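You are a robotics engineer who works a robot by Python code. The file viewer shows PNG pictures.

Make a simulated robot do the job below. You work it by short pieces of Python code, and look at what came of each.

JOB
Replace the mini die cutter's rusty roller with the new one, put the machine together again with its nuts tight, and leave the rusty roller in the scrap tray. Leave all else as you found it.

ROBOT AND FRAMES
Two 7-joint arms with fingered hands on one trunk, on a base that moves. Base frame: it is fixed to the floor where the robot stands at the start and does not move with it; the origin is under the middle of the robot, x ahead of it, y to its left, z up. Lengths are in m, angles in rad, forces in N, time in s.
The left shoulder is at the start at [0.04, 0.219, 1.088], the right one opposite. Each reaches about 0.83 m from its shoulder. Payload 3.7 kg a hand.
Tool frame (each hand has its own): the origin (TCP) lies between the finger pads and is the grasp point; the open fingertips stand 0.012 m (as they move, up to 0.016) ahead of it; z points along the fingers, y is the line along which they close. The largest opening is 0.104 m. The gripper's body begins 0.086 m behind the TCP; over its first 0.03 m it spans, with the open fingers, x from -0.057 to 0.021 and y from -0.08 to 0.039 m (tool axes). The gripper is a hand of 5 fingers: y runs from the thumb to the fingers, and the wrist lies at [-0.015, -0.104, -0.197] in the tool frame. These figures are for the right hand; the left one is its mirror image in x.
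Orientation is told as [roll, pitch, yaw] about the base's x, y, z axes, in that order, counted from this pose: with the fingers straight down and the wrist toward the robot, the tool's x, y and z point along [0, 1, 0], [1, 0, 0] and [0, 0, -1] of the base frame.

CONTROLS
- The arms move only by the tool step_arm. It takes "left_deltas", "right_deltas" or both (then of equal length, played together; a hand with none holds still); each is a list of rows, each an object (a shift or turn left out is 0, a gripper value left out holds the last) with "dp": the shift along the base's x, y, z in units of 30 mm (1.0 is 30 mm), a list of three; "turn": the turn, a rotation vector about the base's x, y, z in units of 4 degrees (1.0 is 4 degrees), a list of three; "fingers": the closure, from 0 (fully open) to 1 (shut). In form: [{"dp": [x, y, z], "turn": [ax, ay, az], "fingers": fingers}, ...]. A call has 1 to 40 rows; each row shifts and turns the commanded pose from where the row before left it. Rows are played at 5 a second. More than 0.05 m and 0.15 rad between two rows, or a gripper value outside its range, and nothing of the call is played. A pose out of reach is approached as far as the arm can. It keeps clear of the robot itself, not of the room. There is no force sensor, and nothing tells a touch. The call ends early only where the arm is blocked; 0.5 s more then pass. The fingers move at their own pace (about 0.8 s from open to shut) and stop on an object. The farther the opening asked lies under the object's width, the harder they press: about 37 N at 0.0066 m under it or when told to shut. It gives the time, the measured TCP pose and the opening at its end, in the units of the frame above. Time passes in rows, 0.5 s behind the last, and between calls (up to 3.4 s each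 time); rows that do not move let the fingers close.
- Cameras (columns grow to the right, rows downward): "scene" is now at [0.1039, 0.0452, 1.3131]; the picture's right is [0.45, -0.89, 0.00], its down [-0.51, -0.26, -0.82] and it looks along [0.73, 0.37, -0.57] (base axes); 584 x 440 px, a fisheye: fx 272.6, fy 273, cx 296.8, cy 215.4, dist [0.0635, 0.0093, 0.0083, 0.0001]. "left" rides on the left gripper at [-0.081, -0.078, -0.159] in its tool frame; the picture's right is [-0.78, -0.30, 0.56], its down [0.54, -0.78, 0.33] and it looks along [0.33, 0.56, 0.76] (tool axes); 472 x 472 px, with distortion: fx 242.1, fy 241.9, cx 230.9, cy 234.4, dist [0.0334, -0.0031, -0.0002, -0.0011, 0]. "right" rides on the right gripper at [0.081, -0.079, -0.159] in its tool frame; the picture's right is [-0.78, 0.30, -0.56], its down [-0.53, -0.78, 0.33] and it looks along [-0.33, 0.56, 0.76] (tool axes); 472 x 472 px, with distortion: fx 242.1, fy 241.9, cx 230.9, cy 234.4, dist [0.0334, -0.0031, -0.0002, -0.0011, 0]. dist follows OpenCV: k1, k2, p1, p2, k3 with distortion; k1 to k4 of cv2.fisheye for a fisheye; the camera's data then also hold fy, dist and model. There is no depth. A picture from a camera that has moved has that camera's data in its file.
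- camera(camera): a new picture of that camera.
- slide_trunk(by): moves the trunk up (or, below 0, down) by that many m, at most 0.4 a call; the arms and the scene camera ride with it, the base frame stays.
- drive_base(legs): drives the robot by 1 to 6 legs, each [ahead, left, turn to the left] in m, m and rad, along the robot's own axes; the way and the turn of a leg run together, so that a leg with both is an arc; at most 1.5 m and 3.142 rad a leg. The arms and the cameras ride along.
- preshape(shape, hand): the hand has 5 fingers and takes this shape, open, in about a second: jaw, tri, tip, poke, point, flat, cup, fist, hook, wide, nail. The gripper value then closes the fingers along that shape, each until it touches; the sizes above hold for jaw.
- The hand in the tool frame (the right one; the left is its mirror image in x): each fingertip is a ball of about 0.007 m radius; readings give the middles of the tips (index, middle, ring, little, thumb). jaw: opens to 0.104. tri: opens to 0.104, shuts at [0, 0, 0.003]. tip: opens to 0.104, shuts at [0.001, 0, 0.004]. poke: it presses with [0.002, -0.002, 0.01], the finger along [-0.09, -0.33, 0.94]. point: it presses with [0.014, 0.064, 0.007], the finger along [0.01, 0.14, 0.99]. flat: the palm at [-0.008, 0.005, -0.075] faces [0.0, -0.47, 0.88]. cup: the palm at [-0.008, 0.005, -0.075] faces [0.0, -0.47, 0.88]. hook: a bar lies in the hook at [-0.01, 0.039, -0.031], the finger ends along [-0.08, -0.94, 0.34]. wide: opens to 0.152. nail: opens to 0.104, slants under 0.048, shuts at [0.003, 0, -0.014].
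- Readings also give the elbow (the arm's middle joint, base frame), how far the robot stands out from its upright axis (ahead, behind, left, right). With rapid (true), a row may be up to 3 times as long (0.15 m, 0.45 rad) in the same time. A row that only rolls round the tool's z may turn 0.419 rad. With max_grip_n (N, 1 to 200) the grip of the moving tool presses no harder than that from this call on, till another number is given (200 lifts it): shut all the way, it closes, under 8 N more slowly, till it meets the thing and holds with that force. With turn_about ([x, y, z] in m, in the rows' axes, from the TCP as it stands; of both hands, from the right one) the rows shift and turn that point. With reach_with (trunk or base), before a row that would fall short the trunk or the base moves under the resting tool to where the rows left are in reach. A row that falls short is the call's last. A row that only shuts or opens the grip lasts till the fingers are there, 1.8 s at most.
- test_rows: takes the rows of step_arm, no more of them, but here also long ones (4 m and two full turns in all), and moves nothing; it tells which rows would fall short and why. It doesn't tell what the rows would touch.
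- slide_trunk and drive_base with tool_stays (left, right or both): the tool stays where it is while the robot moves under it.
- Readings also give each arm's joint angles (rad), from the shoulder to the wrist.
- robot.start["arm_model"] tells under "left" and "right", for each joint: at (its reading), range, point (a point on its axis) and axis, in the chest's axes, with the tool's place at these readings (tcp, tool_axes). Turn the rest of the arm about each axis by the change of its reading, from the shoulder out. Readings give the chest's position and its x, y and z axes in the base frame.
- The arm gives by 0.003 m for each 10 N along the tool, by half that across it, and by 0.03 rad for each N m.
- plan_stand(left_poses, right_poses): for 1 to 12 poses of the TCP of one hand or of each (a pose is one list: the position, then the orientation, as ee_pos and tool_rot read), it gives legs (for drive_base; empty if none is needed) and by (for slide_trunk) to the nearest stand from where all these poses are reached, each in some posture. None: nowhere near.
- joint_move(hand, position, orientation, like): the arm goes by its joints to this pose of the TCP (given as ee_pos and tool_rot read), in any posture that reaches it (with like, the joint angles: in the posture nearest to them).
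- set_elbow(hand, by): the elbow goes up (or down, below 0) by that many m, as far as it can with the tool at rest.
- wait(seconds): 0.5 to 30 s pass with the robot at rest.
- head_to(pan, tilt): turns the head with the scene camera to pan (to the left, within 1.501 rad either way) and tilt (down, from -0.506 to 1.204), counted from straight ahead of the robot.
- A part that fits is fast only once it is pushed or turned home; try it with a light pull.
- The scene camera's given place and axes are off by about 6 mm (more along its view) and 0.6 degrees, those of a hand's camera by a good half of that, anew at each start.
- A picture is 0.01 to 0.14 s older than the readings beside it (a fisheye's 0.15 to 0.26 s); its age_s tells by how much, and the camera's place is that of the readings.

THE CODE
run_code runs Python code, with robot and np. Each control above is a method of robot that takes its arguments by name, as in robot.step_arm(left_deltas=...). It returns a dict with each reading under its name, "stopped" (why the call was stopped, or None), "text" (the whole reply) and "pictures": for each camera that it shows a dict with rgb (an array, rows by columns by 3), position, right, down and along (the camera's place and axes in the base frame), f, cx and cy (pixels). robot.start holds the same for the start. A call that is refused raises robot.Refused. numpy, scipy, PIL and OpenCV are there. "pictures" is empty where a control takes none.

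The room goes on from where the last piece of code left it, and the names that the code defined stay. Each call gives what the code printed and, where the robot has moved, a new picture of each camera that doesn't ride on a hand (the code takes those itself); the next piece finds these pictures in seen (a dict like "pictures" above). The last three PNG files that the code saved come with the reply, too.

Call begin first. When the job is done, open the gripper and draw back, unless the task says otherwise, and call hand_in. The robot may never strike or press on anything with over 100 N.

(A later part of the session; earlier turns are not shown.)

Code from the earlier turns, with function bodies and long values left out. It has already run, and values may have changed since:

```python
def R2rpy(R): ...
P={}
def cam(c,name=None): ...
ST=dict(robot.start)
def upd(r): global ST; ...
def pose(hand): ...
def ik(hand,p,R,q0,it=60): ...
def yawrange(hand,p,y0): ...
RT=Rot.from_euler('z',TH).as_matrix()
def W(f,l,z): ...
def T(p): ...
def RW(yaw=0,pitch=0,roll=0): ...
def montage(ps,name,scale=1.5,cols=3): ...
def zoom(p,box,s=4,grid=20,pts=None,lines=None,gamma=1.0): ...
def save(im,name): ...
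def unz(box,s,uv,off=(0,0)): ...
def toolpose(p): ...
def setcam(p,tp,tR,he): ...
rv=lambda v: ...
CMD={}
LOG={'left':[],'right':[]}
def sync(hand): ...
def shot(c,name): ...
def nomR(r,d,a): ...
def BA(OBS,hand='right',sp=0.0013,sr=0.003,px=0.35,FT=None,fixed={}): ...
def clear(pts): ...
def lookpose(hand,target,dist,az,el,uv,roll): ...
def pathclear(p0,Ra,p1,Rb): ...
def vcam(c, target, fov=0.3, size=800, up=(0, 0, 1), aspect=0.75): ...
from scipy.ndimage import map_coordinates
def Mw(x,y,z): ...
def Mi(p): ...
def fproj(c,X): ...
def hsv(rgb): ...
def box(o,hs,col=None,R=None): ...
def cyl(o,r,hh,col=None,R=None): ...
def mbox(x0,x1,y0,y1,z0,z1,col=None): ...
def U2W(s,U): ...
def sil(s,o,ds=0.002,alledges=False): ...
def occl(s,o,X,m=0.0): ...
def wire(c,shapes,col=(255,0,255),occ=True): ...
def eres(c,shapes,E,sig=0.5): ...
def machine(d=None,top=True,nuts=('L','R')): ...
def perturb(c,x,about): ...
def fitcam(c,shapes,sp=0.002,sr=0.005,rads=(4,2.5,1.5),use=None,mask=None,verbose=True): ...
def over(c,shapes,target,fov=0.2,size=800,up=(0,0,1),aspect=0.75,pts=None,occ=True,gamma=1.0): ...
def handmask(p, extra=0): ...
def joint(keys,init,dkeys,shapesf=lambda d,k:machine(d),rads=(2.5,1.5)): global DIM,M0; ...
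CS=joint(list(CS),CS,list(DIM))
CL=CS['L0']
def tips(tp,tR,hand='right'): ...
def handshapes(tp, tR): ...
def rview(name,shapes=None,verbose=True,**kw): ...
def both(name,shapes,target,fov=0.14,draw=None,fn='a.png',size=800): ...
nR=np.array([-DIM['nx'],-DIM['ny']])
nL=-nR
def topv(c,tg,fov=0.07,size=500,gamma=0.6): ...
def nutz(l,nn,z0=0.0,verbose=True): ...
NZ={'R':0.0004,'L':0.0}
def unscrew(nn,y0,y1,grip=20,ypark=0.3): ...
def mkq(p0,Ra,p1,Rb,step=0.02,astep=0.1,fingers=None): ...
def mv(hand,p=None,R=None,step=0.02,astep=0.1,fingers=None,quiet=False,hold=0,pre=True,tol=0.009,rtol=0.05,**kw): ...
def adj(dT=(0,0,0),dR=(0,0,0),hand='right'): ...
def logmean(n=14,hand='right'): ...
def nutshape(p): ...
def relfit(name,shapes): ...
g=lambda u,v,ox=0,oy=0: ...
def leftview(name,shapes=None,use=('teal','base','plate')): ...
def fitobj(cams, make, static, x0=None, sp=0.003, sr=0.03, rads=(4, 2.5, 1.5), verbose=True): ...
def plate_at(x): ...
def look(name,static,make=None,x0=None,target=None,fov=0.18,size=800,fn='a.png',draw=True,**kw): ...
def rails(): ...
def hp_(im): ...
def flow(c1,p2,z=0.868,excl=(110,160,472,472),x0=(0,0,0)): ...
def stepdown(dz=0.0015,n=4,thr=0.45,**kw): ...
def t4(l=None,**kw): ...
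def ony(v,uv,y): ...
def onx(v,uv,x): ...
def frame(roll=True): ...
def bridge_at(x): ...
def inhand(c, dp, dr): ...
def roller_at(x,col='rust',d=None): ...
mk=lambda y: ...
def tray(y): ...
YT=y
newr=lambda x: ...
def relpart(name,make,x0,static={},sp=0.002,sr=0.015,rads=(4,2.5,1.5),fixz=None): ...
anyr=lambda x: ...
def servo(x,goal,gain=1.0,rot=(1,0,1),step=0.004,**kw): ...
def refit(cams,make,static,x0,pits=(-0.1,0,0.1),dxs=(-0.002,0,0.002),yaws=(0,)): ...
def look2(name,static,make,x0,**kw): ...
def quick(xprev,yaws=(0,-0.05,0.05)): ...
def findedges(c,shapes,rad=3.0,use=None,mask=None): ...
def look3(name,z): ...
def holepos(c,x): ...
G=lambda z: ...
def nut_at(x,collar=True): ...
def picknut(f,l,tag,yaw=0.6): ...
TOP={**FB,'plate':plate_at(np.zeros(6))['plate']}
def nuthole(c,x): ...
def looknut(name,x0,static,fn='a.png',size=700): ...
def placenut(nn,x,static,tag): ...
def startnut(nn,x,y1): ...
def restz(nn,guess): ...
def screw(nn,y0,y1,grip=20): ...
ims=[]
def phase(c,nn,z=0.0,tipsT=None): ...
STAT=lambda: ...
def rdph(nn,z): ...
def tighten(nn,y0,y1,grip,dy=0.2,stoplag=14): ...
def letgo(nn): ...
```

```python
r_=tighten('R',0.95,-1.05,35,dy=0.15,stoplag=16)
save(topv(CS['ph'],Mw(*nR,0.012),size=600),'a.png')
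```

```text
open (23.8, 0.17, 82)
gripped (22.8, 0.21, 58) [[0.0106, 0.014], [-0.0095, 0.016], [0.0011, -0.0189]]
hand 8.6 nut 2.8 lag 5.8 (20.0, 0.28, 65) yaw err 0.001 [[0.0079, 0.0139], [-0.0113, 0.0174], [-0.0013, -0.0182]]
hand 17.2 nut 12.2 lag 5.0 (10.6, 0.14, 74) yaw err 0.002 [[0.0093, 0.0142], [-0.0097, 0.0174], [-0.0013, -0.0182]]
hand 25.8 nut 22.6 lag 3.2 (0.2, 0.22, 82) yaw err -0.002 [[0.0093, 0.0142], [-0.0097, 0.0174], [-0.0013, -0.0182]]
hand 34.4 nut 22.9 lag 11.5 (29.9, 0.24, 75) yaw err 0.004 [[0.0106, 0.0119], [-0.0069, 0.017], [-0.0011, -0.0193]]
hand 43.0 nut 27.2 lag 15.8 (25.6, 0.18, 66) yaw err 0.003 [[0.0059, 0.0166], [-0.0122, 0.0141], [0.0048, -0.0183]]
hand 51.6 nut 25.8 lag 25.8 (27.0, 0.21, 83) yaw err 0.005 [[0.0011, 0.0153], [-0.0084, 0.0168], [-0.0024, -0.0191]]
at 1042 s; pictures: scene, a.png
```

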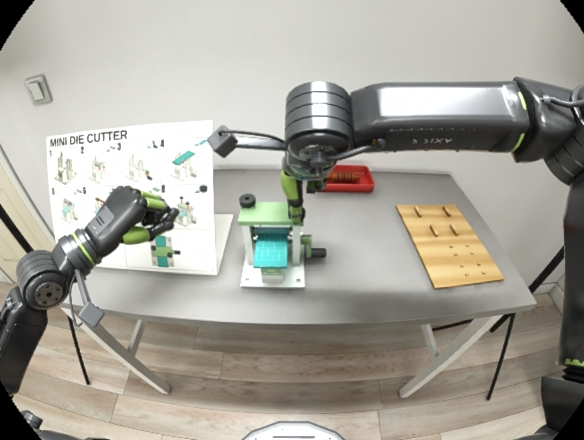

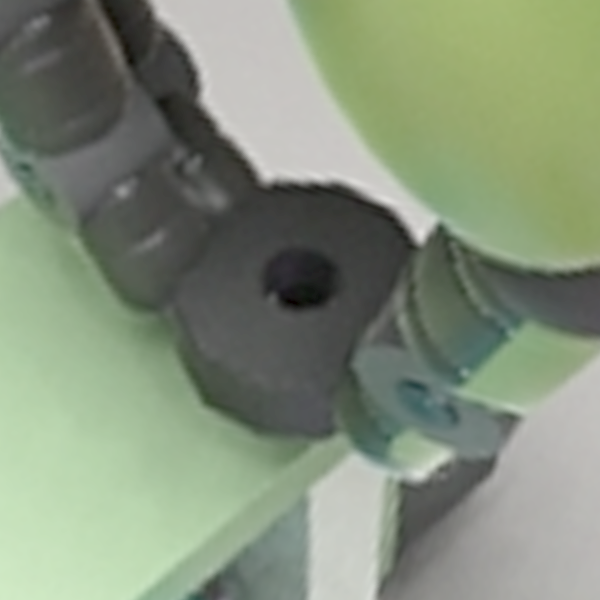

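```python
letgo('R')
r_=tighten('R',0.7,-0.5,200,dy=0.1,stoplag=18);letgo('R')
```

```text
released (26.3, 0.16, 128) (27.2, 0.19, 119) z 0.03
open (27.1, 0.19, 111)
gripped (25.4, 0.24, 70) [[0.011, 0.0147], [-0.0144, 0.014], [0.0015, -0.0162]]
hand 5.7 nut -7.4 lag 13.1 (2.8, 0.22, 86) yaw err 0.0 [[0.0097, 0.015], [-0.0125, 0.0164], [-0.0036, -0.0164]]
hand 11.5 nut 2.5 lag 9.0 (22.9, 0.18, 82) yaw err 0.0 [[0.0096, 0.0159], [-0.0108, 0.0155], [0.0003, -0.0169]]
hand 17.2 nut 2.8 lag 14.4 (22.6, 0.22, 80) yaw err 0.004 [[0.0101, 0.0149], [-0.0115, 0.0162], [-0.0022, -0.0168]]
hand 22.9 nut 5.0 lag 17.9 (20.4, 0.18, 87) yaw err 0.007 [[0.0101, 0.0149], [-0.0106, 0.0182], [-0.0053, -0.0161]]
hand 28.6 nut 19.3 lag 9.3 (6.1, 0.2, 64) yaw err 0.009 [[0.0094, 0.0146], [-0.014, 0.0164], [-0.0023, -0.0165]]
hand 34.4 nut 24.2 lag 10.2 (1.2, 0.19, 73) yaw err 0.009 [[0.0094, 0.0146], [-0.0118, 0.0155], [-0.0023, -0.0165]]
hand 40.1 nut 28.7 lag 11.4 (26.7, 0.17, 70) yaw err 0.014 [[0.0094, 0.0146], [-0.0118, 0.0155], [-0.0023, -0.0165]]
hand 45.8 nut 34.5 lag 11.3 (20.9, 0.21, 80) yaw err 0.009 [[0.0094, 0.0146], [-0.0118, 0.0155], [-0.0023, -0.0165]]
hand 51.6 nut 39.4 lag 12.2 (16.0, 0.23, 84) yaw err 0.016 [[0.0094, 0.0146], [-0.0118, 0.0155], [-0.0023, -0.0165]]
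hand 57.3 nut 44.4 lag 12.9 (11.0, 0.2, 88) yaw err 0.017 [[0.0094, 0.0146], [-0.0118, 0.0155], [-0.0027, -0.0169]]
hand 63.0 nut 47.2 lag 15.8 (8.2, 0.2, 83) yaw err 0.016 [[0.0094, 0.0146], [-0.0118, 0.0155], [-0.0038, -0.0172]]
hand 68.8 nut 52.0 lag 16.8 (3.4, 0.16, 81) yaw err 0.015 [[0.0094, 0.0146], [-0.0131, 0.0169], [-0.0038, -0.0158]]
released (4.7, 0.21, 152) (4.5, 0.19, 121) z -0.06
at 1062 s; pictures: scene
```

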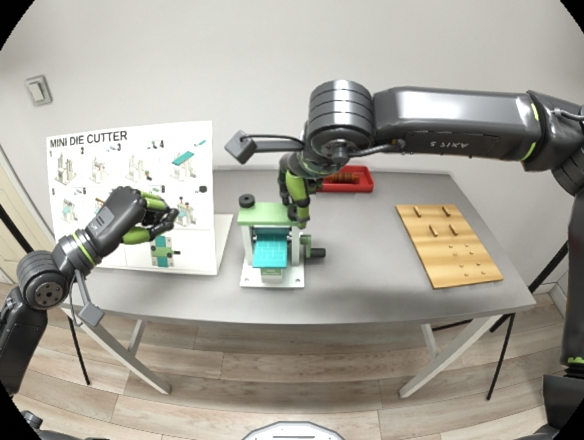

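```python
def tighten(nn,y0,y1,grip,dy=0.2,stoplag=14):
    xy=nL if nn=='L' else nR;z=0.0142+max(NZ[nn]-0.0003,0)
    mv('right',Mw(*xy,z),RW(y0),astep=0.14,quiet=True)
    ph0,c=rdph(nn,NZ[nn]);print('open',ph0)
    mv('right',fingers=1.0,hold=2,max_grip_n=grip,quiet=True)
    ph,c=rdph(nn,NZ[nn]);print('gripped',ph,[ST['right_fingertips'][i][:2] for i in(0,1,4)])
    y=y0;tot=0;last=ph[0];lag=0
    while y-dy>=y1-1e-6:
        y-=dy;mv('right',None,RW(y),astep=0.05,quiet=True,pre=False)
        ph,c=rdph(nn,NZ[nn]*0.5);d=(last-ph[0]+9)%30-9;tot+=d;last=ph[0];lag=np.degrees(y0-y)-tot
        print('hand',round(np.degrees(y0-y),1),'nut',round(tot,1),'lag',round(lag,1),ph,'yaw err',round(LOG['right'][-1][5],3),round(R2rpy(RT.T@c['tR'])[2]-y,3),[ST['right_fingertips'][i][:2] for i in(0,1,4)])
        if lag>stoplag:break
    return y,tot,lag
r_=tighten('R',0.7+np.radians(4.5-27),-0.5,200,dy=0.1,stoplag=24);letgo('R')
```

```text
open (3.9, 0.17, 117)
gripped (3.9, 0.15, 83) [[0.0092, 0.0167], [-0.0093, 0.0169], [-0.0014, -0.0191]]
hand 5.7 nut -1.5 lag 7.2 (5.4, 0.14, 81) yaw err -0.005 -0.006 [[0.0172, 0.0125], [-0.0062, 0.0162], [-0.0013, -0.018]]
hand 11.5 nut -0.8 lag 12.3 (4.7, 0.18, 90) yaw err 0.012 0.011 [[0.0027, 0.0172], [-0.01, 0.0158], [-0.0026, -0.0182]]
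hand 17.2 nut 3.2 lag 14.0 (0.7, 0.13, 90) yaw err 0.015 0.018 [[0.0027, 0.0172], [-0.01, 0.0158], [-0.0026, -0.0182]]
hand 22.9 nut 8.8 lag 14.1 (25.1, 0.16, 88) yaw err 0.013 0.014 [[0.0027, 0.0172], [-0.01, 0.0158], [-0.0042, -0.0179]]
hand 28.6 nut 13.4 lag 15.2 (20.5, 0.15, 90) yaw err 0.017 0.02 [[0.0027, 0.0172], [-0.01, 0.0158], [-0.0042, -0.0179]]
hand 34.4 nut 17.7 lag 16.7 (16.2, 0.18, 90) yaw err 0.012 0.013 [[0.0027, 0.0172], [-0.0082, 0.0161], [-0.0029, -0.0187]]
hand 40.1 nut 23.2 lag 16.9 (10.7, 0.19, 87) yaw err 0.015 0.015 [[0.0018, 0.0168], [-0.0116, 0.0145], [-0.0029, -0.0187]]
hand 45.8 nut 24.9 lag 20.9 (9.0, 0.18, 93) yaw err 0.002 0.002 [[0.0066, 0.0191], [-0.0079, 0.0119], [0.0022, -0.017]]
released (9.1, 0.19, 146) (10.2, 0.19, 125) z -0.06
at 1074 s; pictures: scene
```

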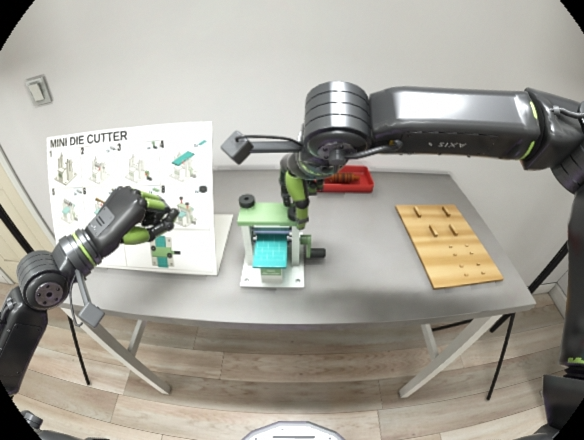

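```python
mv('right',Mw(*nR,0.05),step=0.012)
mv('right',Mw(*nL,0.05),RW(0.3),step=0.02)
mv('right',Mw(*nL,0.028),RW(0.3),step=0.01)
c=rview('ph',STAT())
restz('L',0.0007);print(NZ)
r_=tighten('L',0.95,-0.85,25,dy=0.2,stoplag=14);letgo('L')
```

```text
right M [-16.5 -45.   51.3] err mm [0.7 0.6 1.3] rot err [ 0.    -0.005  0.002] w 0.0469
right M [16.5 45.1 50.9] err mm [-0.7 -0.6  0.9] rot err [-0.002 -0.004  0.002] w 0.0469
right M [17.7 46.5 27.1] err mm [ 0.5  0.8 -1. ] rot err [ 0.001 -0.006  0.003] w 0.0469
fit dT mm [ 0.8  0.6 -0.2] dR [ 0.0005  0.001  -0.0008] n [('teal', 115), ('base', 94), ('plate', 65)] rms 0.2 sd [0.15 0.18 0.28]
  tcp M mm [18.5 47.  26.9] rpy [-0.0002 -0.0052  0.3022] vis-cmd [ 1.3  1.4 -1.2]
{'R': np.float64(-5.9999999999999995e-05), 'L': np.float64(0.0008)}
open (8.7, 0.16, 127)
gripped (9.2, 0.14, 76) [[0.0094, 0.0128], [-0.0082, 0.0156], [-0.0003, -0.02]]
hand 11.5 nut 7.7 lag 3.8 (1.5, 0.1, 78) yaw err 0.0 0.0 [[0.0097, 0.0122], [-0.0078, 0.0159], [-0.0003, -0.02]]
hand 22.9 nut 23.9 lag -1.0 (15.3, 0.17, 72) yaw err 0.004 0.003 [[0.0097, 0.0122], [-0.007, 0.0152], [-0.0003, -0.02]]
hand 34.4 nut 34.9 lag -0.5 (4.3, 0.13, 61) yaw err 0.001 0.002 [[0.0099, 0.0137], [-0.0077, 0.0152], [0.0004, -0.0208]]
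hand 45.8 nut 40.7 lag 5.1 (28.5, 0.22, 51) yaw err 0.004 0.007 [[0.0099, 0.0137], [-0.0077, 0.0152], [0.0007, -0.0199]]
hand 57.3 nut 57.2 lag 0.1 (12.0, 0.16, 31) yaw err 0.006 0.009 [[0.0099, 0.0137], [-0.0077, 0.0152], [0.0012, -0.0201]]
hand 68.8 nut 51.1 lag 17.7 (18.1, 0.32, 11) yaw err 0.003 0.005 [[0.0099, 0.0137], [-0.0077, 0.0152], [0.0017, -0.0187]]
released (27.8, 0.18, 77) (29.3, 0.17, 99) z 0.49
at 1092 s; pictures: scene
```

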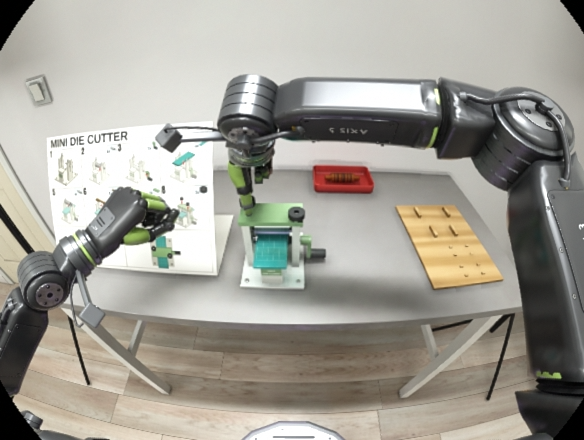

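```python
adj((0.0005,0.0006,-0.0003),(0,-0.002,0.002))
r_=tighten('L',0.95,-0.05,25,dy=0.2,stoplag=14);letgo('L')
r_=tighten('L',0.95,-0.05,200,dy=0.125,stoplag=22);letgo('L')
```

```text
open (28.7, 0.23, 127)
gripped (1.3, 0.2, 81) [[0.0091, 0.0159], [-0.0079, 0.0166], [-0.0001, -0.0188]]
hand 11.5 nut 11.7 lag -0.2 (19.6, 0.18, 77) yaw err 0.0 0.0 [[0.0091, 0.0159], [-0.0079, 0.0166], [-0.0001, -0.0188]]
hand 22.9 nut 24.5 lag -1.6 (6.8, 0.18, 74) yaw err 0.004 0.003 [[0.0091, 0.0159], [-0.008, 0.0162], [0.0011, -0.0206]]
hand 34.4 nut 35.0 lag -0.6 (26.3, 0.19, 60) yaw err 0.001 0.0 [[0.0091, 0.0159], [-0.008, 0.0162], [0.0005, -0.0191]]
hand 45.8 nut 43.6 lag 2.2 (17.7, 0.06, 50) yaw err 0.003 0.006 [[0.009, 0.0163], [-0.008, 0.0162], [0.0009, -0.0192]]
hand 57.3 nut 58.7 lag -1.4 (2.6, 0.22, 22) yaw err 0.002 0.002 [[0.009, 0.0163], [-0.008, 0.0162], [0.0009, -0.0192]]
released (0.8, 0.2, 82) (2.8, 0.16, 97) z 0.44
open (0.4, 0.19, 132)
gripped (18.7, 0.16, 76) [[0.01, 0.0123], [-0.0109, 0.015], [0.0029, -0.0186]]
hand 7.2 nut 8.5 lag -1.3 (10.2, 0.13, 77) yaw err 0.003 0.005 [[0.0068, 0.0129], [-0.0122, 0.0163], [0.0001, -0.0182]]
hand 14.3 nut 9.7 lag 4.6 (9.0, 0.23, 69) yaw err 0.007 0.007 [[0.0068, 0.0129], [-0.0112, 0.0168], [-0.0005, -0.0176]]
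hand 21.5 nut 10.4 lag 11.1 (8.3, 0.23, 59) yaw err 0.005 0.006 [[0.0068, 0.0117], [-0.0112, 0.0168], [-0.0027, -0.0186]]
hand 28.6 nut 15.5 lag 13.1 (3.2, 0.21, 62) yaw err 0.01 0.011 [[0.0068, 0.0117], [-0.0112, 0.0168], [-0.0038, -0.0181]]
hand 35.8 nut 17.2 lag 18.6 (1.5, 0.19, 49) yaw err 0.013 0.012 [[0.0067, 0.0088], [-0.0094, 0.0177], [-0.0057, -0.0178]]
hand 43.0 nut 13.0 lag 30.0 (5.7, 0.22, 64) yaw err 0.008 0.009 [[0.0066, 0.0133], [-0.0092, 0.0158], [0.0028, -0.0185]]
released (5.6, 0.18, 91) (5.8, 0.14, 103) z 0.35
at 1117 s; pictures: scene
```

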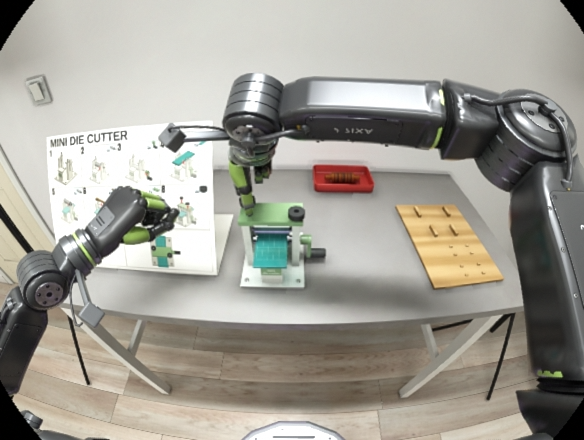

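```python
def besty(ph,hi=0.97):
    a=(ph+13.3)%30
    while np.radians(a+30)<=hi:a+=30
    return float(np.radians(a))
y0=besty(5.7);print(y0)
r_=tighten('L',y0,-0.1,200,dy=0.1,stoplag=24);letgo('L')
```

```text
0.8552113334772214
open (6.2, 0.2, 135)
gripped (17.9, 0.19, 24) [[0.013, 0.0102], [-0.0111, 0.0169], [0.0, -0.018]]
right M [ 8.  49.6 14.9] err mm [-9.3  4.2  0.6] rot err [0.008 0.005 0.014] w 0.0145
time_s: 1121.6
left_ee_pos: [0.5296, 0.5041, 1.0167]
left_tool_rot: [0.266, -0.934, -0.648]
left_gripper_width: 0.0
left_shape: fist
left_fingertips: [[-0.0056, -0.0055, -0.0565], [0.0099, -0.0072, -0.0584], [0.0247, -0.0085, -0.0626], [0.0375, -0.0102, -0.0669], [-0.0193, 0.0185, -0.0192]]
left_joint angles: [-0.101, 0.976, 0.265, 2.41, 1.216, -0.49, -0.14]
left_elbow: [0.0925, 0.6971, 0.9085]
right_ee_pos: [0.6063, 0.4014, 1.0067]
right_tool_rot: [0.009, -0.001, 0.964]
right_gripper_width: 0.0
Traceback (most recent call last):
  File "code101", line 7, in <module>
    r_=tighten('L',y0,-0.1,200,dy=0.1,stoplag=24);letgo('L')
  File "code98", line 10, in tighten
    y-=dy;mv('right',None,RW(y),astep=0.05,quiet=True,pre=False)
          ~~^^^^^^^^^^^^^^^^^^^^^^^^^^^^^^^^^^^^^^^^^^^^^^^^^^^^
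  File "code30", line 25, in mv
    if bad: print(r['text'][:500]); raise RuntimeError('stopped/short: '+str(r['stopped']))
                                    ^^^^^^^^^^^^^^^^^^^^^^^^^^^^^^^^^^^^^^^^^^^^^^^^^^^^^^^
RuntimeError: stopped/short: None
at 1122 s; pictures: scene
```

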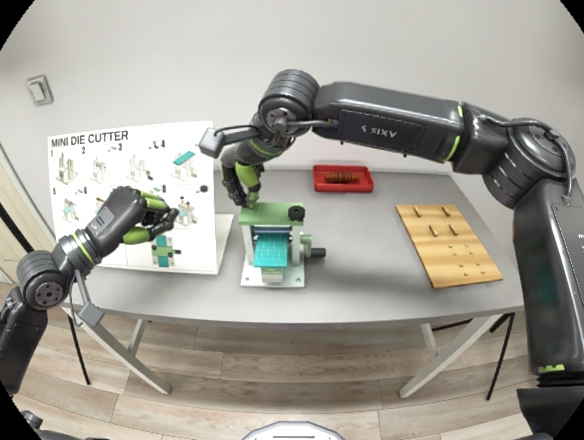

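```python
print(ST['right_fingertips']);cprev=CS['ph']
r=upd(robot.step_arm(right_deltas=[{'fingers':0.55},{'dp':[0,0,0]},{'dp':[0,0,0]}],max_grip_n=30))
print(np.round(Mi(pose('right')[0])*1e3,1),np.round(Mi(CMD['right'][0])*1e3,1),ST['right_fingertips'],ST['robot x, y, heading'],ST['chest position'])
c=rview('chk',STAT());l=leftview('Lchk',machine(nuts=()));print(phase(c,'L',0.0003),nutz(l,'L',0.0003),nutz(l,'R',0))
montage([over(cprev,None,Mw(*nL,0.012),0.1,600,gamma=0.7),over(c,machine(),Mw(*nL,0.012),0.1,600,gamma=0.7),over(l,machine(),Mw(0,0,-0.02),0.2,600)],'a.png',1,3)
```

```text
[[0.0083, 0.0081, 0.0018], [-0.0098, 0.0198, 0.0039], [-0.0252, -0.0045, -0.0656], [-0.0369, -0.005, -0.0711], [-0.0041, -0.0138, 0.0022]]
[16.3 46.7 14.7] [17.3 45.5 14.3] [[0.0087, 0.0313, 0.0039], [-0.0089, 0.031, 0.0031], [-0.025, -0.007, -0.0549], [-0.0367, -0.0076, -0.0617], [-0.0001, -0.0321, 0.0013]] [0.1468, 0.2156, 0.195] [0.146, 0.216, 1.0827]
fit dT mm [ 2.6  0.3 -0.7] dR [ 0.0001  0.001  -0.0001] n [('teal', 86), ('base', 86), ('plate', 66)] rms 0.31 sd [0.16 0.15 0.32]
  tcp M mm [18.9 47.1 14.1] rpy [0.0048 0.0016 0.7549] vis-cmd [ 1.6  1.6 -0.3]
(29.6, 0.19, 134) 0.26 -0.01
at 1123 s; pictures: scene, a.png
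```

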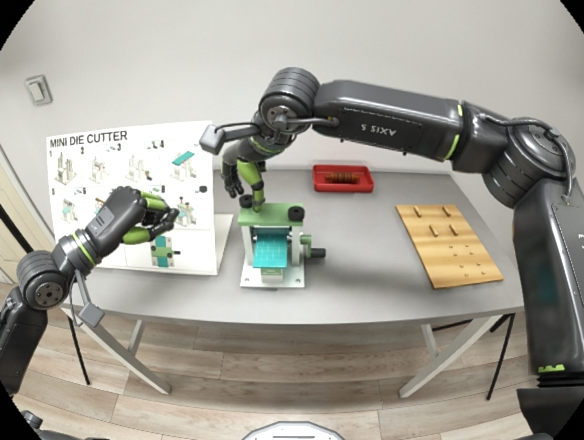

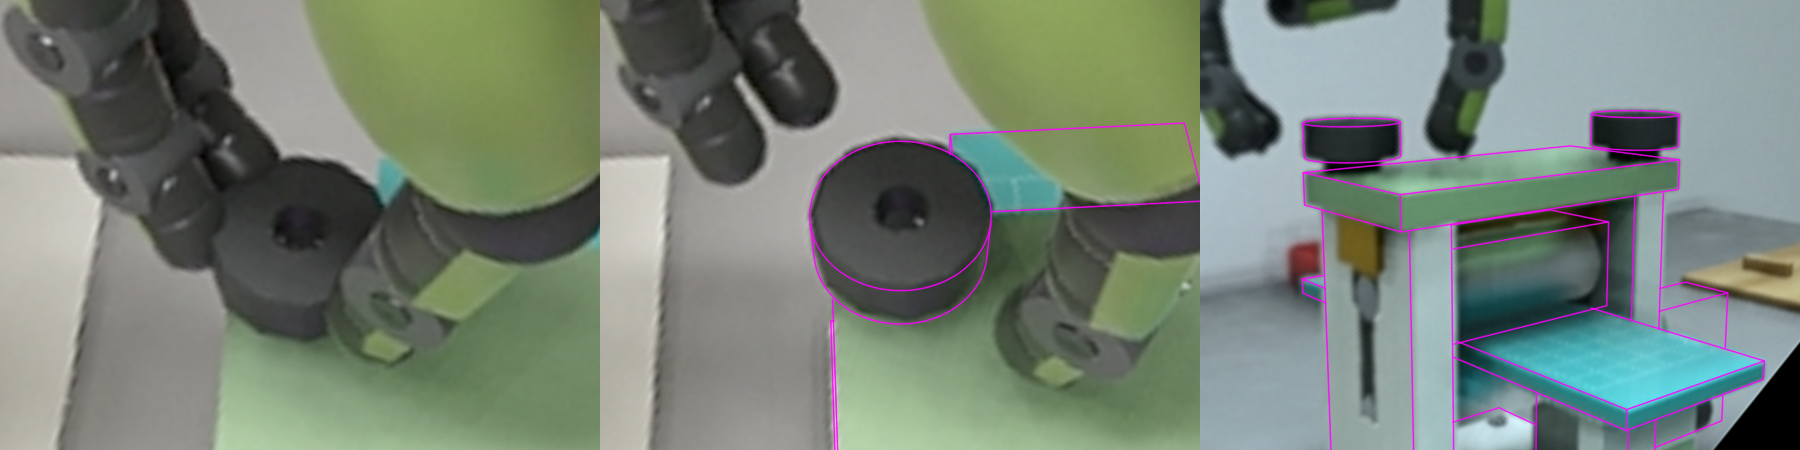

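```python
def tighten(nn,y0,y1,grip,dy=0.1,stoplag=20):
    xy=nL if nn=='L' else nR;z=0.0142
    mv('right',Mw(*xy,z),RW(y0),astep=0.14,quiet=True)
    for i in range(4):
        ph0,c=rdph(nn,NZ[nn]);e=Mi(c['tp'])-np.r_[xy,z]
        if np.linalg.norm(e[:2])<0.0007 and abs(e[2])<0.001:break
        mv('right',CMD['right'][0]-W(*e)*0.7,quiet=True)
    print('open',ph0,'off',np.round(e*1e3,1))
    mv('right',fingers=1.0,hold=1,max_grip_n=grip,quiet=True,tol=0.02)
    y=y0;tot=0;last=ph0[0];lag=0
    while True:
        ph,c=rdph(nn,NZ[nn]*0.5);d=(last-ph[0]+10)%30-10;tot+=d;last=ph[0];lag=np.degrees(y0-y)-tot;e=T(LOG['right'][-1][:3])
        print('hand',round(np.degrees(y0-y),1),'nut',round(tot,1),'lag',round(lag,1),ph,'yaw err',round(LOG['right'][-1][5],3),np.round(e*1e3,1),[ST['right_fingertips'][i][:2] for i in(0,1,4)])
        if lag>stoplag or np.linalg.norm(e)>0.0045 or y-dy<y1-1e-6:break
        y-=dy;mv('right',None,RW(y),astep=0.05,quiet=True,pre=False,tol=0.02)
    letgo(nn)
adj((0.0005,0.0006,0))
tighten('L',besty(29.6),-0.1,27)
```

```text
open (28.8, 0.14, 134) off [-0.5 -0.1 -0.2]
hand 0.0 nut -2.5 lag 2.5 (1.3, 0.1, 82) yaw err -0.002 [-3.2 -0.3 -0.8] [[0.0089, 0.0172], [-0.0088, 0.0192], [-0.0001, -0.0168]]
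hand 5.7 nut -2.9 lag 8.6 (1.7, 0.14, 79) yaw err -0.0 [-3.4 -0.3 -0.6] [[0.0097, 0.0149], [-0.0088, 0.0192], [-0.0016, -0.0172]]
hand 11.5 nut -2.4 lag 13.9 (1.2, 0.2, 79) yaw err 0.002 [-3.   0.3 -0. ] [[0.0097, 0.0149], [-0.0105, 0.0175], [-0.0031, -0.0169]]
hand 17.2 nut 0.1 lag 17.1 (28.7, 0.13, 66) yaw err 0.009 [-3.8  0.3  0.2] [[0.0097, 0.0149], [-0.01, 0.0192], [-0.0045, -0.0172]]
hand 22.9 nut 10.4 lag 12.5 (18.4, 0.13, 77) yaw err 0.007 [-3.5  0.3  0.2] [[0.0084, 0.0158], [-0.0101, 0.0182], [-0.0018, -0.0181]]
hand 28.6 nut 15.0 lag 13.6 (13.8, 0.17, 56) yaw err 0.013 [-3.   1.5 -0.9] [[0.0082, 0.0177], [-0.0101, 0.0182], [-0.0013, -0.0168]]
hand 34.4 nut 20.2 lag 14.2 (8.6, 0.18, 49) yaw err 0.012 [-2.8  1.6 -0.9] [[0.0082, 0.0177], [-0.0101, 0.0182], [-0.0002, -0.0172]]
hand 40.1 nut 24.7 lag 15.4 (4.1, 0.15, 54) yaw err 0.015 [-2.8  1.7 -0.9] [[0.0082, 0.0177], [-0.0101, 0.0182], [-0.0013, -0.017]]
hand 45.8 nut 31.3 lag 14.5 (27.5, 0.23, 43) yaw err 0.009 [-2.5  0.7  0.2] [[0.0072, 0.0175], [-0.0101, 0.0182], [-0.0013, -0.017]]
released (25.6, 0.24, 68) (24.1, 0.25, 94) z 0.31
at 1136 s; pictures: scene
```

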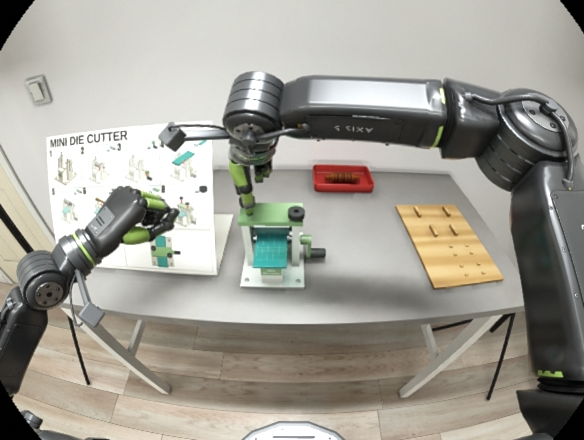

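```python
y0=besty(24.8,1.0);print(y0)
if y0<0.75:y0=0.95
tighten('L',y0,-0.1,27)
```

```text
0.6649704450098396
open (24.8, 0.19, 131) off [ 0.  -0.4 -0.1]
hand 0.0 nut -2.4 lag 2.4 (27.2, 0.17, 80) yaw err 0.002 [-1.3  1.2 -1.2] [[0.0088, 0.0165], [-0.0085, 0.0176], [0.0014, -0.0178]]
hand 5.7 nut 0.1 lag 5.6 (24.7, 0.17, 80) yaw err -0.003 [-1.3  1.3 -1.1] [[0.0092, 0.0147], [-0.0085, 0.0176], [-0.001, -0.0173]]
hand 11.5 nut 1.7 lag 9.8 (23.1, 0.12, 81) yaw err 0.005 [-1.3  0.1 -0.5] [[0.0102, 0.0143], [-0.0096, 0.018], [-0.0021, -0.0167]]
hand 17.2 nut -0.1 lag 17.3 (24.9, 0.1, 75) yaw err 0.006 [-1.4  0.5 -0.6] [[0.0102, 0.0143], [-0.0096, 0.018], [-0.0024, -0.0174]]
hand 22.9 nut 0.6 lag 22.3 (24.2, 0.09, 65) yaw err 0.014 [-3.3  0.1  0.3] [[0.0102, 0.0143], [-0.0096, 0.018], [-0.0041, -0.0169]]
released (22.3, 0.16, 123) (21.9, 0.2, 94) z 0.25
at 1147 s; pictures: scene
```

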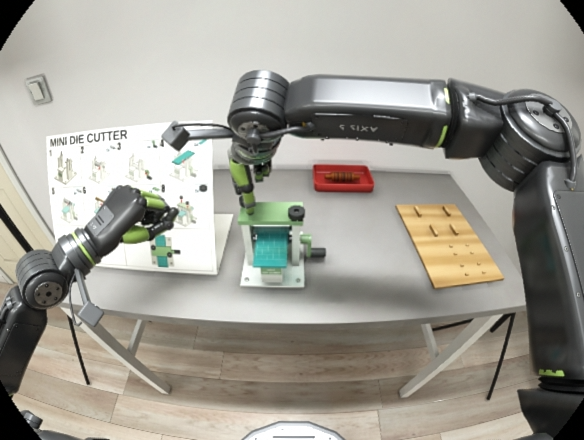

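```python
tighten('L',0.97,-0.1,28,stoplag=30)
```

```text
open (23.3, 0.17, 131) off [0.1 0.3 0.3]
hand 0.0 nut 0.3 lag -0.3 (23.0, 0.18, 78) yaw err 0.001 [-1.   0.8 -0.7] [[0.0097, 0.0143], [-0.0087, 0.017], [0.0001, -0.0176]]
hand 5.7 nut 1.6 lag 4.1 (21.7, 0.15, 82) yaw err 0.001 [-0.9  0.3 -0.7] [[0.0102, 0.0126], [-0.0068, 0.0185], [0.0004, -0.0186]]
hand 11.5 nut 3.5 lag 8.0 (19.8, 0.15, 77) yaw err 0.007 [-3.6  1.7 -0.8] [[0.0095, 0.0131], [-0.0065, 0.0187], [-0.0034, -0.0184]]
hand 17.2 nut 13.3 lag 3.9 (10.0, 0.08, 65) yaw err 0.018 [-3.9  2.3 -0.9] [[0.0089, 0.0131], [-0.0117, 0.0188], [-0.0039, -0.0178]]
released (21.8, 0.16, 130) (22.5, 0.19, 94) z 0.29
at 1157 s; pictures: scene
```

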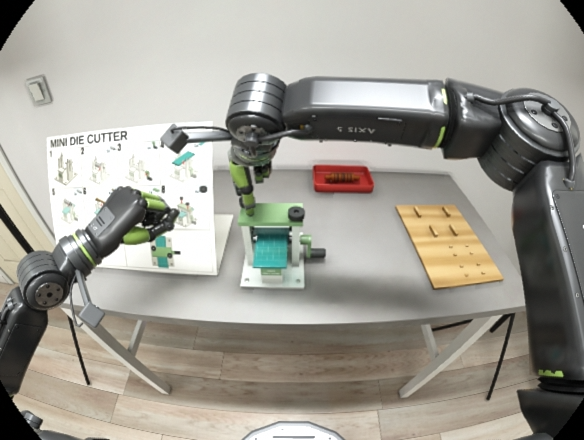

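```python
mv('right',Mw(*nL,0.05),step=0.012)
mv('right',Mw(*nR,0.05),RW(0.3),step=0.02)
mv('right',Mw(*nR,0.028),RW(0.3),step=0.01)
NZ['R']=0.0
tighten('R',besty(9.6),-0.3,28,stoplag=26)
```

```text
right M [14.6 45.9 51. ] err mm [-2.5  0.3  1. ] rot err [-0.002 -0.003 -0.001] w 0.0465
right M [-17.  -45.2  50.3] err mm [0.1 0.4 0.3] rot err [-0.001 -0.005 -0.001] w 0.0465
right M [-18.5 -46.2  29.6] err mm [-1.4 -0.7  1.5] rot err [-0.     0.001 -0.004] w 0.0465
open (8.9, 0.17, 89) off [ 0.1 -0.3  0. ]
hand 0.0 nut -2.1 lag 2.1 (11.0, 0.19, 56) yaw err 0.003 [-2.1 -0.1 -0.8] [[0.0095, 0.0162], [-0.0111, 0.0171], [0.0001, -0.0171]]
hand 5.7 nut -3.4 lag 9.1 (12.3, 0.15, 63) yaw err 0.003 [-2.6  0.1 -0.9] [[0.0095, 0.0163], [-0.0111, 0.0171], [-0.0004, -0.0164]]
hand 11.5 nut -1.0 lag 12.5 (9.9, 0.13, 73) yaw err 0.005 [-1.6 -0.1 -1.4] [[0.0108, 0.0151], [-0.0111, 0.0171], [-0.0036, -0.0169]]
hand 17.2 nut -0.3 lag 17.5 (9.2, 0.11, 76) yaw err 0.009 [-3.5  0.3  0.5] [[0.0108, 0.0151], [-0.011, 0.0181], [-0.0047, -0.0178]]
hand 22.9 nut 1.0 lag 21.9 (7.9, 0.14, 89) yaw err 0.018 [-4.1  2.3  0.1] [[0.0086, 0.0155], [-0.011, 0.0181], [-0.0056, -0.0176]]
released (8.8, 0.18, 119) (9.4, 0.16, 116) z -0.01
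at 1170 s; pictures: scene
```

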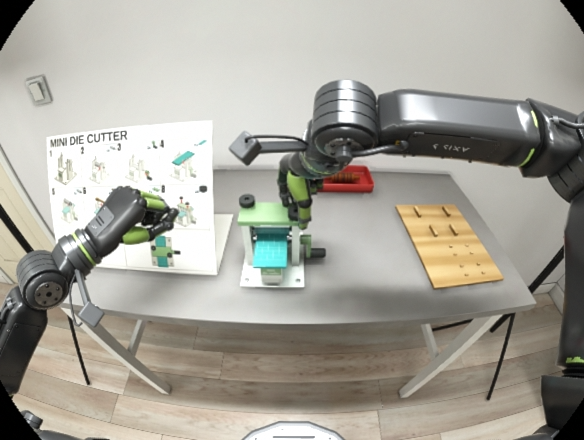

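```python
mv('right',Mw(*nR,0.06),step=0.012)
mv('right',fingers=0.0,hold=2)
mv('right',W(0.55,0.16,1.06),RW(0,-0.3),step=0.02)
mv('right',W(0.55,0.16,1.04),RW(0,-0.3),step=0.02)
c=rview('fin',machine())
zs=[]
for i in range(3):
    upd(robot.wait(seconds=1.0));l=leftview('Lfin',machine(nuts=()));zs.append((nutz(l,'L'),nutz(l,'R')))
print('nut heights now',zs,'at the start: L -0.07..0.16, R -0.09..0.0')
montage([over(q,None,Mw(0,0,-0.04),0.24,800) for q in(c,l,CS['c5'],CL)],'a.png',1,2)
```

```text
right M [-20.3 -46.2  59.7] err mm [-3.2 -0.7 -0.2] rot err [-0.001 -0.005  0.002] w 0.0478
right M [-20.2 -46.   59.5] err mm [-3.1 -0.5 -0.4] rot err [-0.002 -0.005  0.002] w 0.0968
right M [-117.3  -66.5   69.5] err mm [-2.8  0.1  1.2] rot err [ 0.004 -0.005 -0.001] w 0.0968
right M [-116.4  -67.4   48.5] err mm [-1.8 -0.8  0.3] rot err [ 0.005 -0.004 -0.   ] w 0.0968
fit dT mm [-1.3  0.1  0.9] dR [-0.0013  0.0008  0.0004] n [('teal', 99), ('base', 147), ('plate', 131), ('nutL', 79), ('nutR', 74)] rms 0.24 sd [0.28 0.17 0.24]
  tcp M mm [-117.6  -67.3   49.4] rpy [ 0.0036 -0.3033 -0.0012] vis-cmd [-3.1 -0.7  1.2]
nut heights now [(np.float64(-0.02), np.float64(-0.21)), (np.float64(0.0), np.float64(-0.21)), (np.float64(-0.02), np.float64(-0.23))] at the start: L -0.07..0.16, R -0.09..0.0
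at 1187 s; pictures: scene, a.png
```

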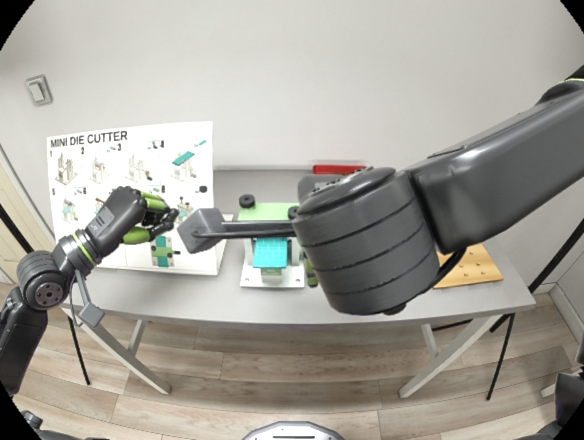

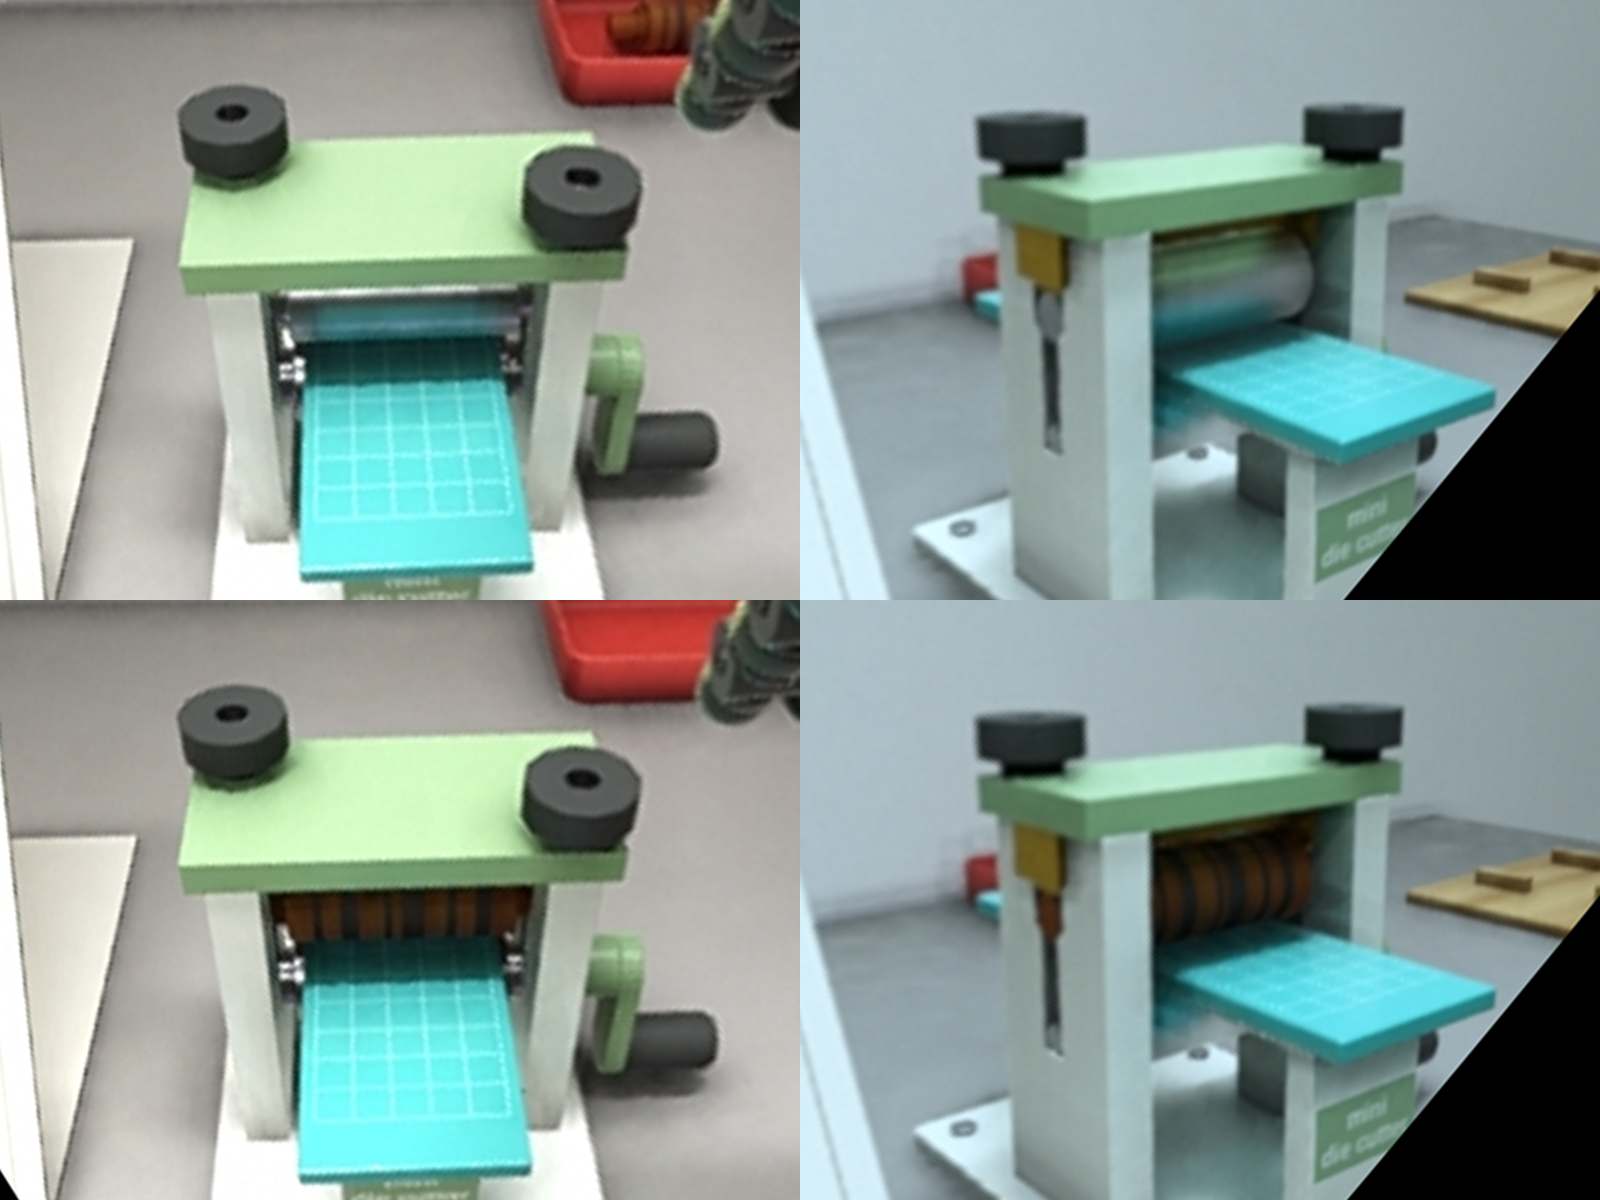

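```python
adj((-0.002,0,0.0006))
mv('right',W(0.57,0.18,1.06),RW(0,-0.2),step=0.02,fingers=0.55)
mv('right',Mw(*nL,0.055),RW(0.3),step=0.02)
mv('right',Mw(*nL,0.03),RW(0.3),step=0.01)
c=rview('ph',STAT())
nn='L';y0=besty(22.3,0.7);print(y0)
tx=np.array([-np.sin(y0),np.cos(y0)]);goal=np.r_[nL-0.0012*tx,0.0142]
mv('right',Mw(*goal)-W(*(Mi(c['tp'])-Mi(CMD['right'][0]))),RW(y0),step=0.006,quiet=True)
for i in range(4):
    ph0,c=rdph(nn,0.0);e=Mi(c['tp'])-goal
    if np.linalg.norm(e[:2])<0.0007 and abs(e[2])<0.001:break
    mv('right',CMD['right'][0]-W(*e)*0.7,quiet=True)
print('open',ph0,np.round(e*1e3,1));t_open=c['tp'].copy()
mv('right',fingers=1.0,hold=1,max_grip_n=29,quiet=True,tol=0.02)
y=y0
while True:
    ph,c=rdph(nn,0.0);e=T(c['tp']-t_open)
    print('hand',round(np.degrees(y0-y),1),ph,'yaw err',round(R2rpy(RT.T@c['tR'])[2]-y,3),np.round(e*1e3,1),[ST['right_fingertips'][i][:2] for i in(0,1,4)])
    if np.linalg.norm(e)>0.0048 or y0-y>0.75:break
    y-=0.1;mv('right',None,RW(y),astep=0.05,quiet=True,pre=False,tol=0.02)
NZ['L']=0.0003;letgo('L')
```

```text
right M [-95.4 -45.9  67.7] err mm [-0.8  0.9 -0.6] rot err [-0.    -0.001 -0.001] w 0.0544
right M [17.1 45.9 55.7] err mm [-0.1  0.4  0.6] rot err [-0.005  0.001  0.001] w 0.0463
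right M [16.4 44.8 29.2] err mm [-0.8 -0.7 -0.7] rot err [-0.004 -0.    -0.001] w 0.0463
fit dT mm [ 2.4  1.3 -0.3] dR [ 0.0008  0.0018 -0.0001] n [('teal', 115), ('base', 113), ('plate', 71)] rms 0.2 sd [0.14 0.18 0.27]
  tcp M mm [18.8 46.1 28.9] rpy [-0.0027  0.0025  0.2989] vis-cmd [ 1.6  0.7 -1. ]
0.6213372137099813
open (22.2, 0.16, 124) [-0.6 -0.3  0.2]
hand 0.0 (22.4, 0.16, 84) yaw err -0.004 [0.3 0.2 0.2] [[0.0094, 0.018], [-0.0103, 0.0165], [-0.0004, -0.0178]]
hand 5.7 (21.3, 0.15, 79) yaw err 0.003 [-0.   0.8  0.1] [[0.0085, 0.0168], [-0.0103, 0.0165], [-0.0031, -0.0178]]
hand 11.5 (22.2, 0.15, 74) yaw err 0.007 [-0.3  0.8  0.1] [[0.0099, 0.0163], [-0.0103, 0.0165], [-0.0029, -0.0174]]
hand 17.2 (24.6, 0.14, 77) yaw err 0.015 [-0.5  1.1 -0.1] [[0.009, 0.0161], [-0.0092, 0.0173], [-0.0037, -0.0167]]
hand 22.9 (19.3, 0.11, 64) yaw err 0.015 [-0.6  0.8  0. ] [[0.01, 0.0158], [-0.0101, 0.0172], [-0.0037, -0.0167]]
hand 28.6 (6.0, 0.23, 42) yaw err 0.017 [-0.5  1.   0.2] [[0.0059, 0.0175], [-0.0104, 0.0159], [-0.0024, -0.0176]]
hand 34.4 (1.1, 0.18, 41) yaw err 0.019 [-0.1 -0.   0.7] [[0.0067, 0.0176], [-0.0102, 0.0168], [-0.0024, -0.0176]]
hand 40.1 (26.0, 0.23, 37) yaw err 0.013 [-0.3 -0.3  0.2] [[0.0096, 0.017], [-0.0097, 0.0159], [-0.0024, -0.0176]]
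hand 45.8 (3.6, 0.04, 47) yaw err 0.015 [-0.6 -1.7  0.4] [[0.008, 0.0182], [-0.011, 0.0147], [-0.0009, -0.0178]]
released (25.5, 0.18, 94) (25.2, 0.14, 89) z 0.31
at 1209 s; pictures: scene
```

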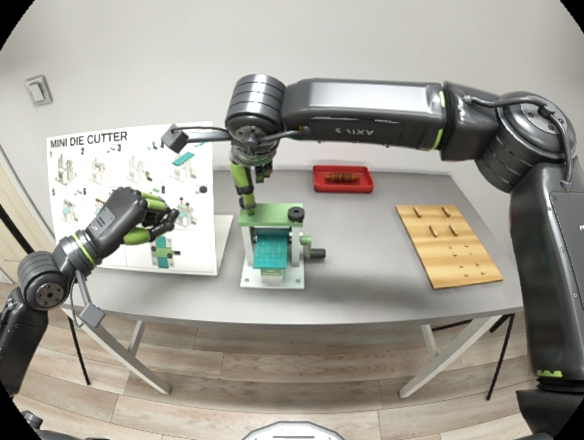

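```python
mv('right',Mw(*nL,0.065),step=0.012)
mv('right',W(0.62,0.05,1.08),RW(0.3),step=0.025)
c=rview('fin2',machine())
upd(robot.wait(seconds=2.0));l=leftview('Lfin',machine(nuts=()));print('nut heights',nutz(l,'L'),nutz(l,'R'),phase(c,'L'),phase(c,'R'))
mv('right',W(0.76,0.0,1.05),RW(0,-0.1),step=0.025);ct=rview('fin3')
mv('right',W(0.56,-0.12,1.10),RW(0),step=0.025)
upd(robot.preshape(shape='jaw',hand='right'));mv('right',fingers=0.0,hold=2)
pH,RH=W(0.50,0.62,1.12),RW(0)
print(pathclear(*CMD['left'],pH,RH))
mv('left',pH,RH,step=0.02,astep=0.08,tol=0.015)
upd(robot.preshape(shape='jaw',hand='left'));mv('left',fingers=0.0,hold=2,tol=0.015)
s9=cam('scene','s9')
montage([over(l,None,Mw(0,0,-0.03),0.2,700),over(ct,tray(YT),W(0.955,0.045,0.885),0.24,700),zoom(s9,(20,100,560,340),1,0),zoom(P['s1'],(20,100,560,340),1,0)],'a.png',1,2)
```

```text
right M [18.5 43.6 65.3] err mm [ 1.3 -1.9  0.3] rot err [ 0.    -0.004 -0.003] w 0.0477
right M [ -45.3 -177.5   86.4] err mm [-0.6 -0.9 -1.7] rot err [ 0.002  0.002 -0.   ] w 0.0477
fit dT mm [-0.2 -1.8  0.4] dR [-0.0001 -0.0003 -0.0009] n [('teal', 122), ('base', 108), ('plate', 143), ('nutL', 79), ('nutR', 78)] rms 0.27 sd [0.28 0.22 0.31]
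  tcp M mm [ -45.4 -179.3   86.8] rpy [0.0018 0.0018 0.2991] vis-cmd [-0.7 -2.8 -1.3]
nut heights -0.04 -0.15 (23.8, 0.17, 137) (8.2, 0.21, 155)
right M [  95.5 -229.    58.3] err mm [ 0.3 -2.2  0.2] rot err [-0.001 -0.003  0.   ] w 0.0477
right M [-102.8 -347.5  109.5] err mm [ 1.8 -0.8  1.3] rot err [-0.002 -0.004 -0.004] w 0.0477
right M [-102.8 -347.6  109.4] err mm [ 1.8 -0.9  1.2] rot err [-0.002 -0.004 -0.004] w 0.0982
[0.1118 0.054  0.0548]
left M [-166.3  393.5  127.4] err mm [-1.7  0.3 -0.7] rot err [-0.003 -0.004  0.003] w 0.0
left M [-166.4  393.7  127.5] err mm [-1.8  0.5 -0.6] rot err [-0.001 -0.004  0.003] w 0.0981
at 1228 s; pictures: scene, a.png
```

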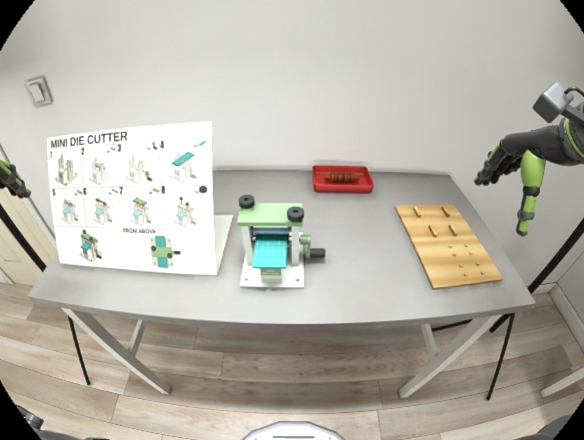

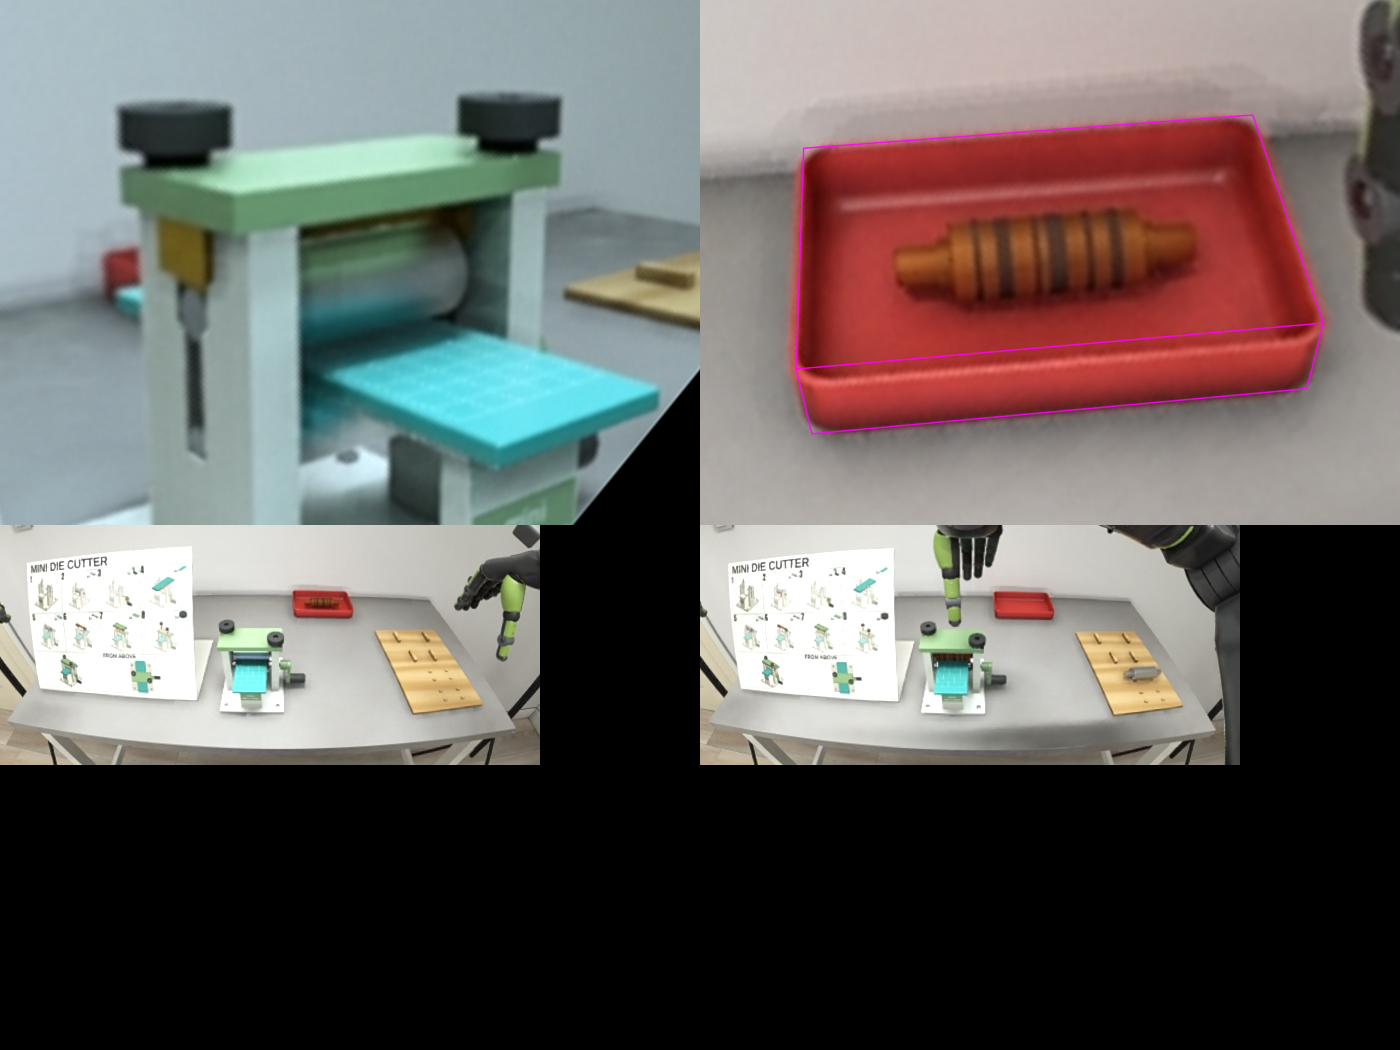

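Request:
hand_in()

```text
Handed in.
```

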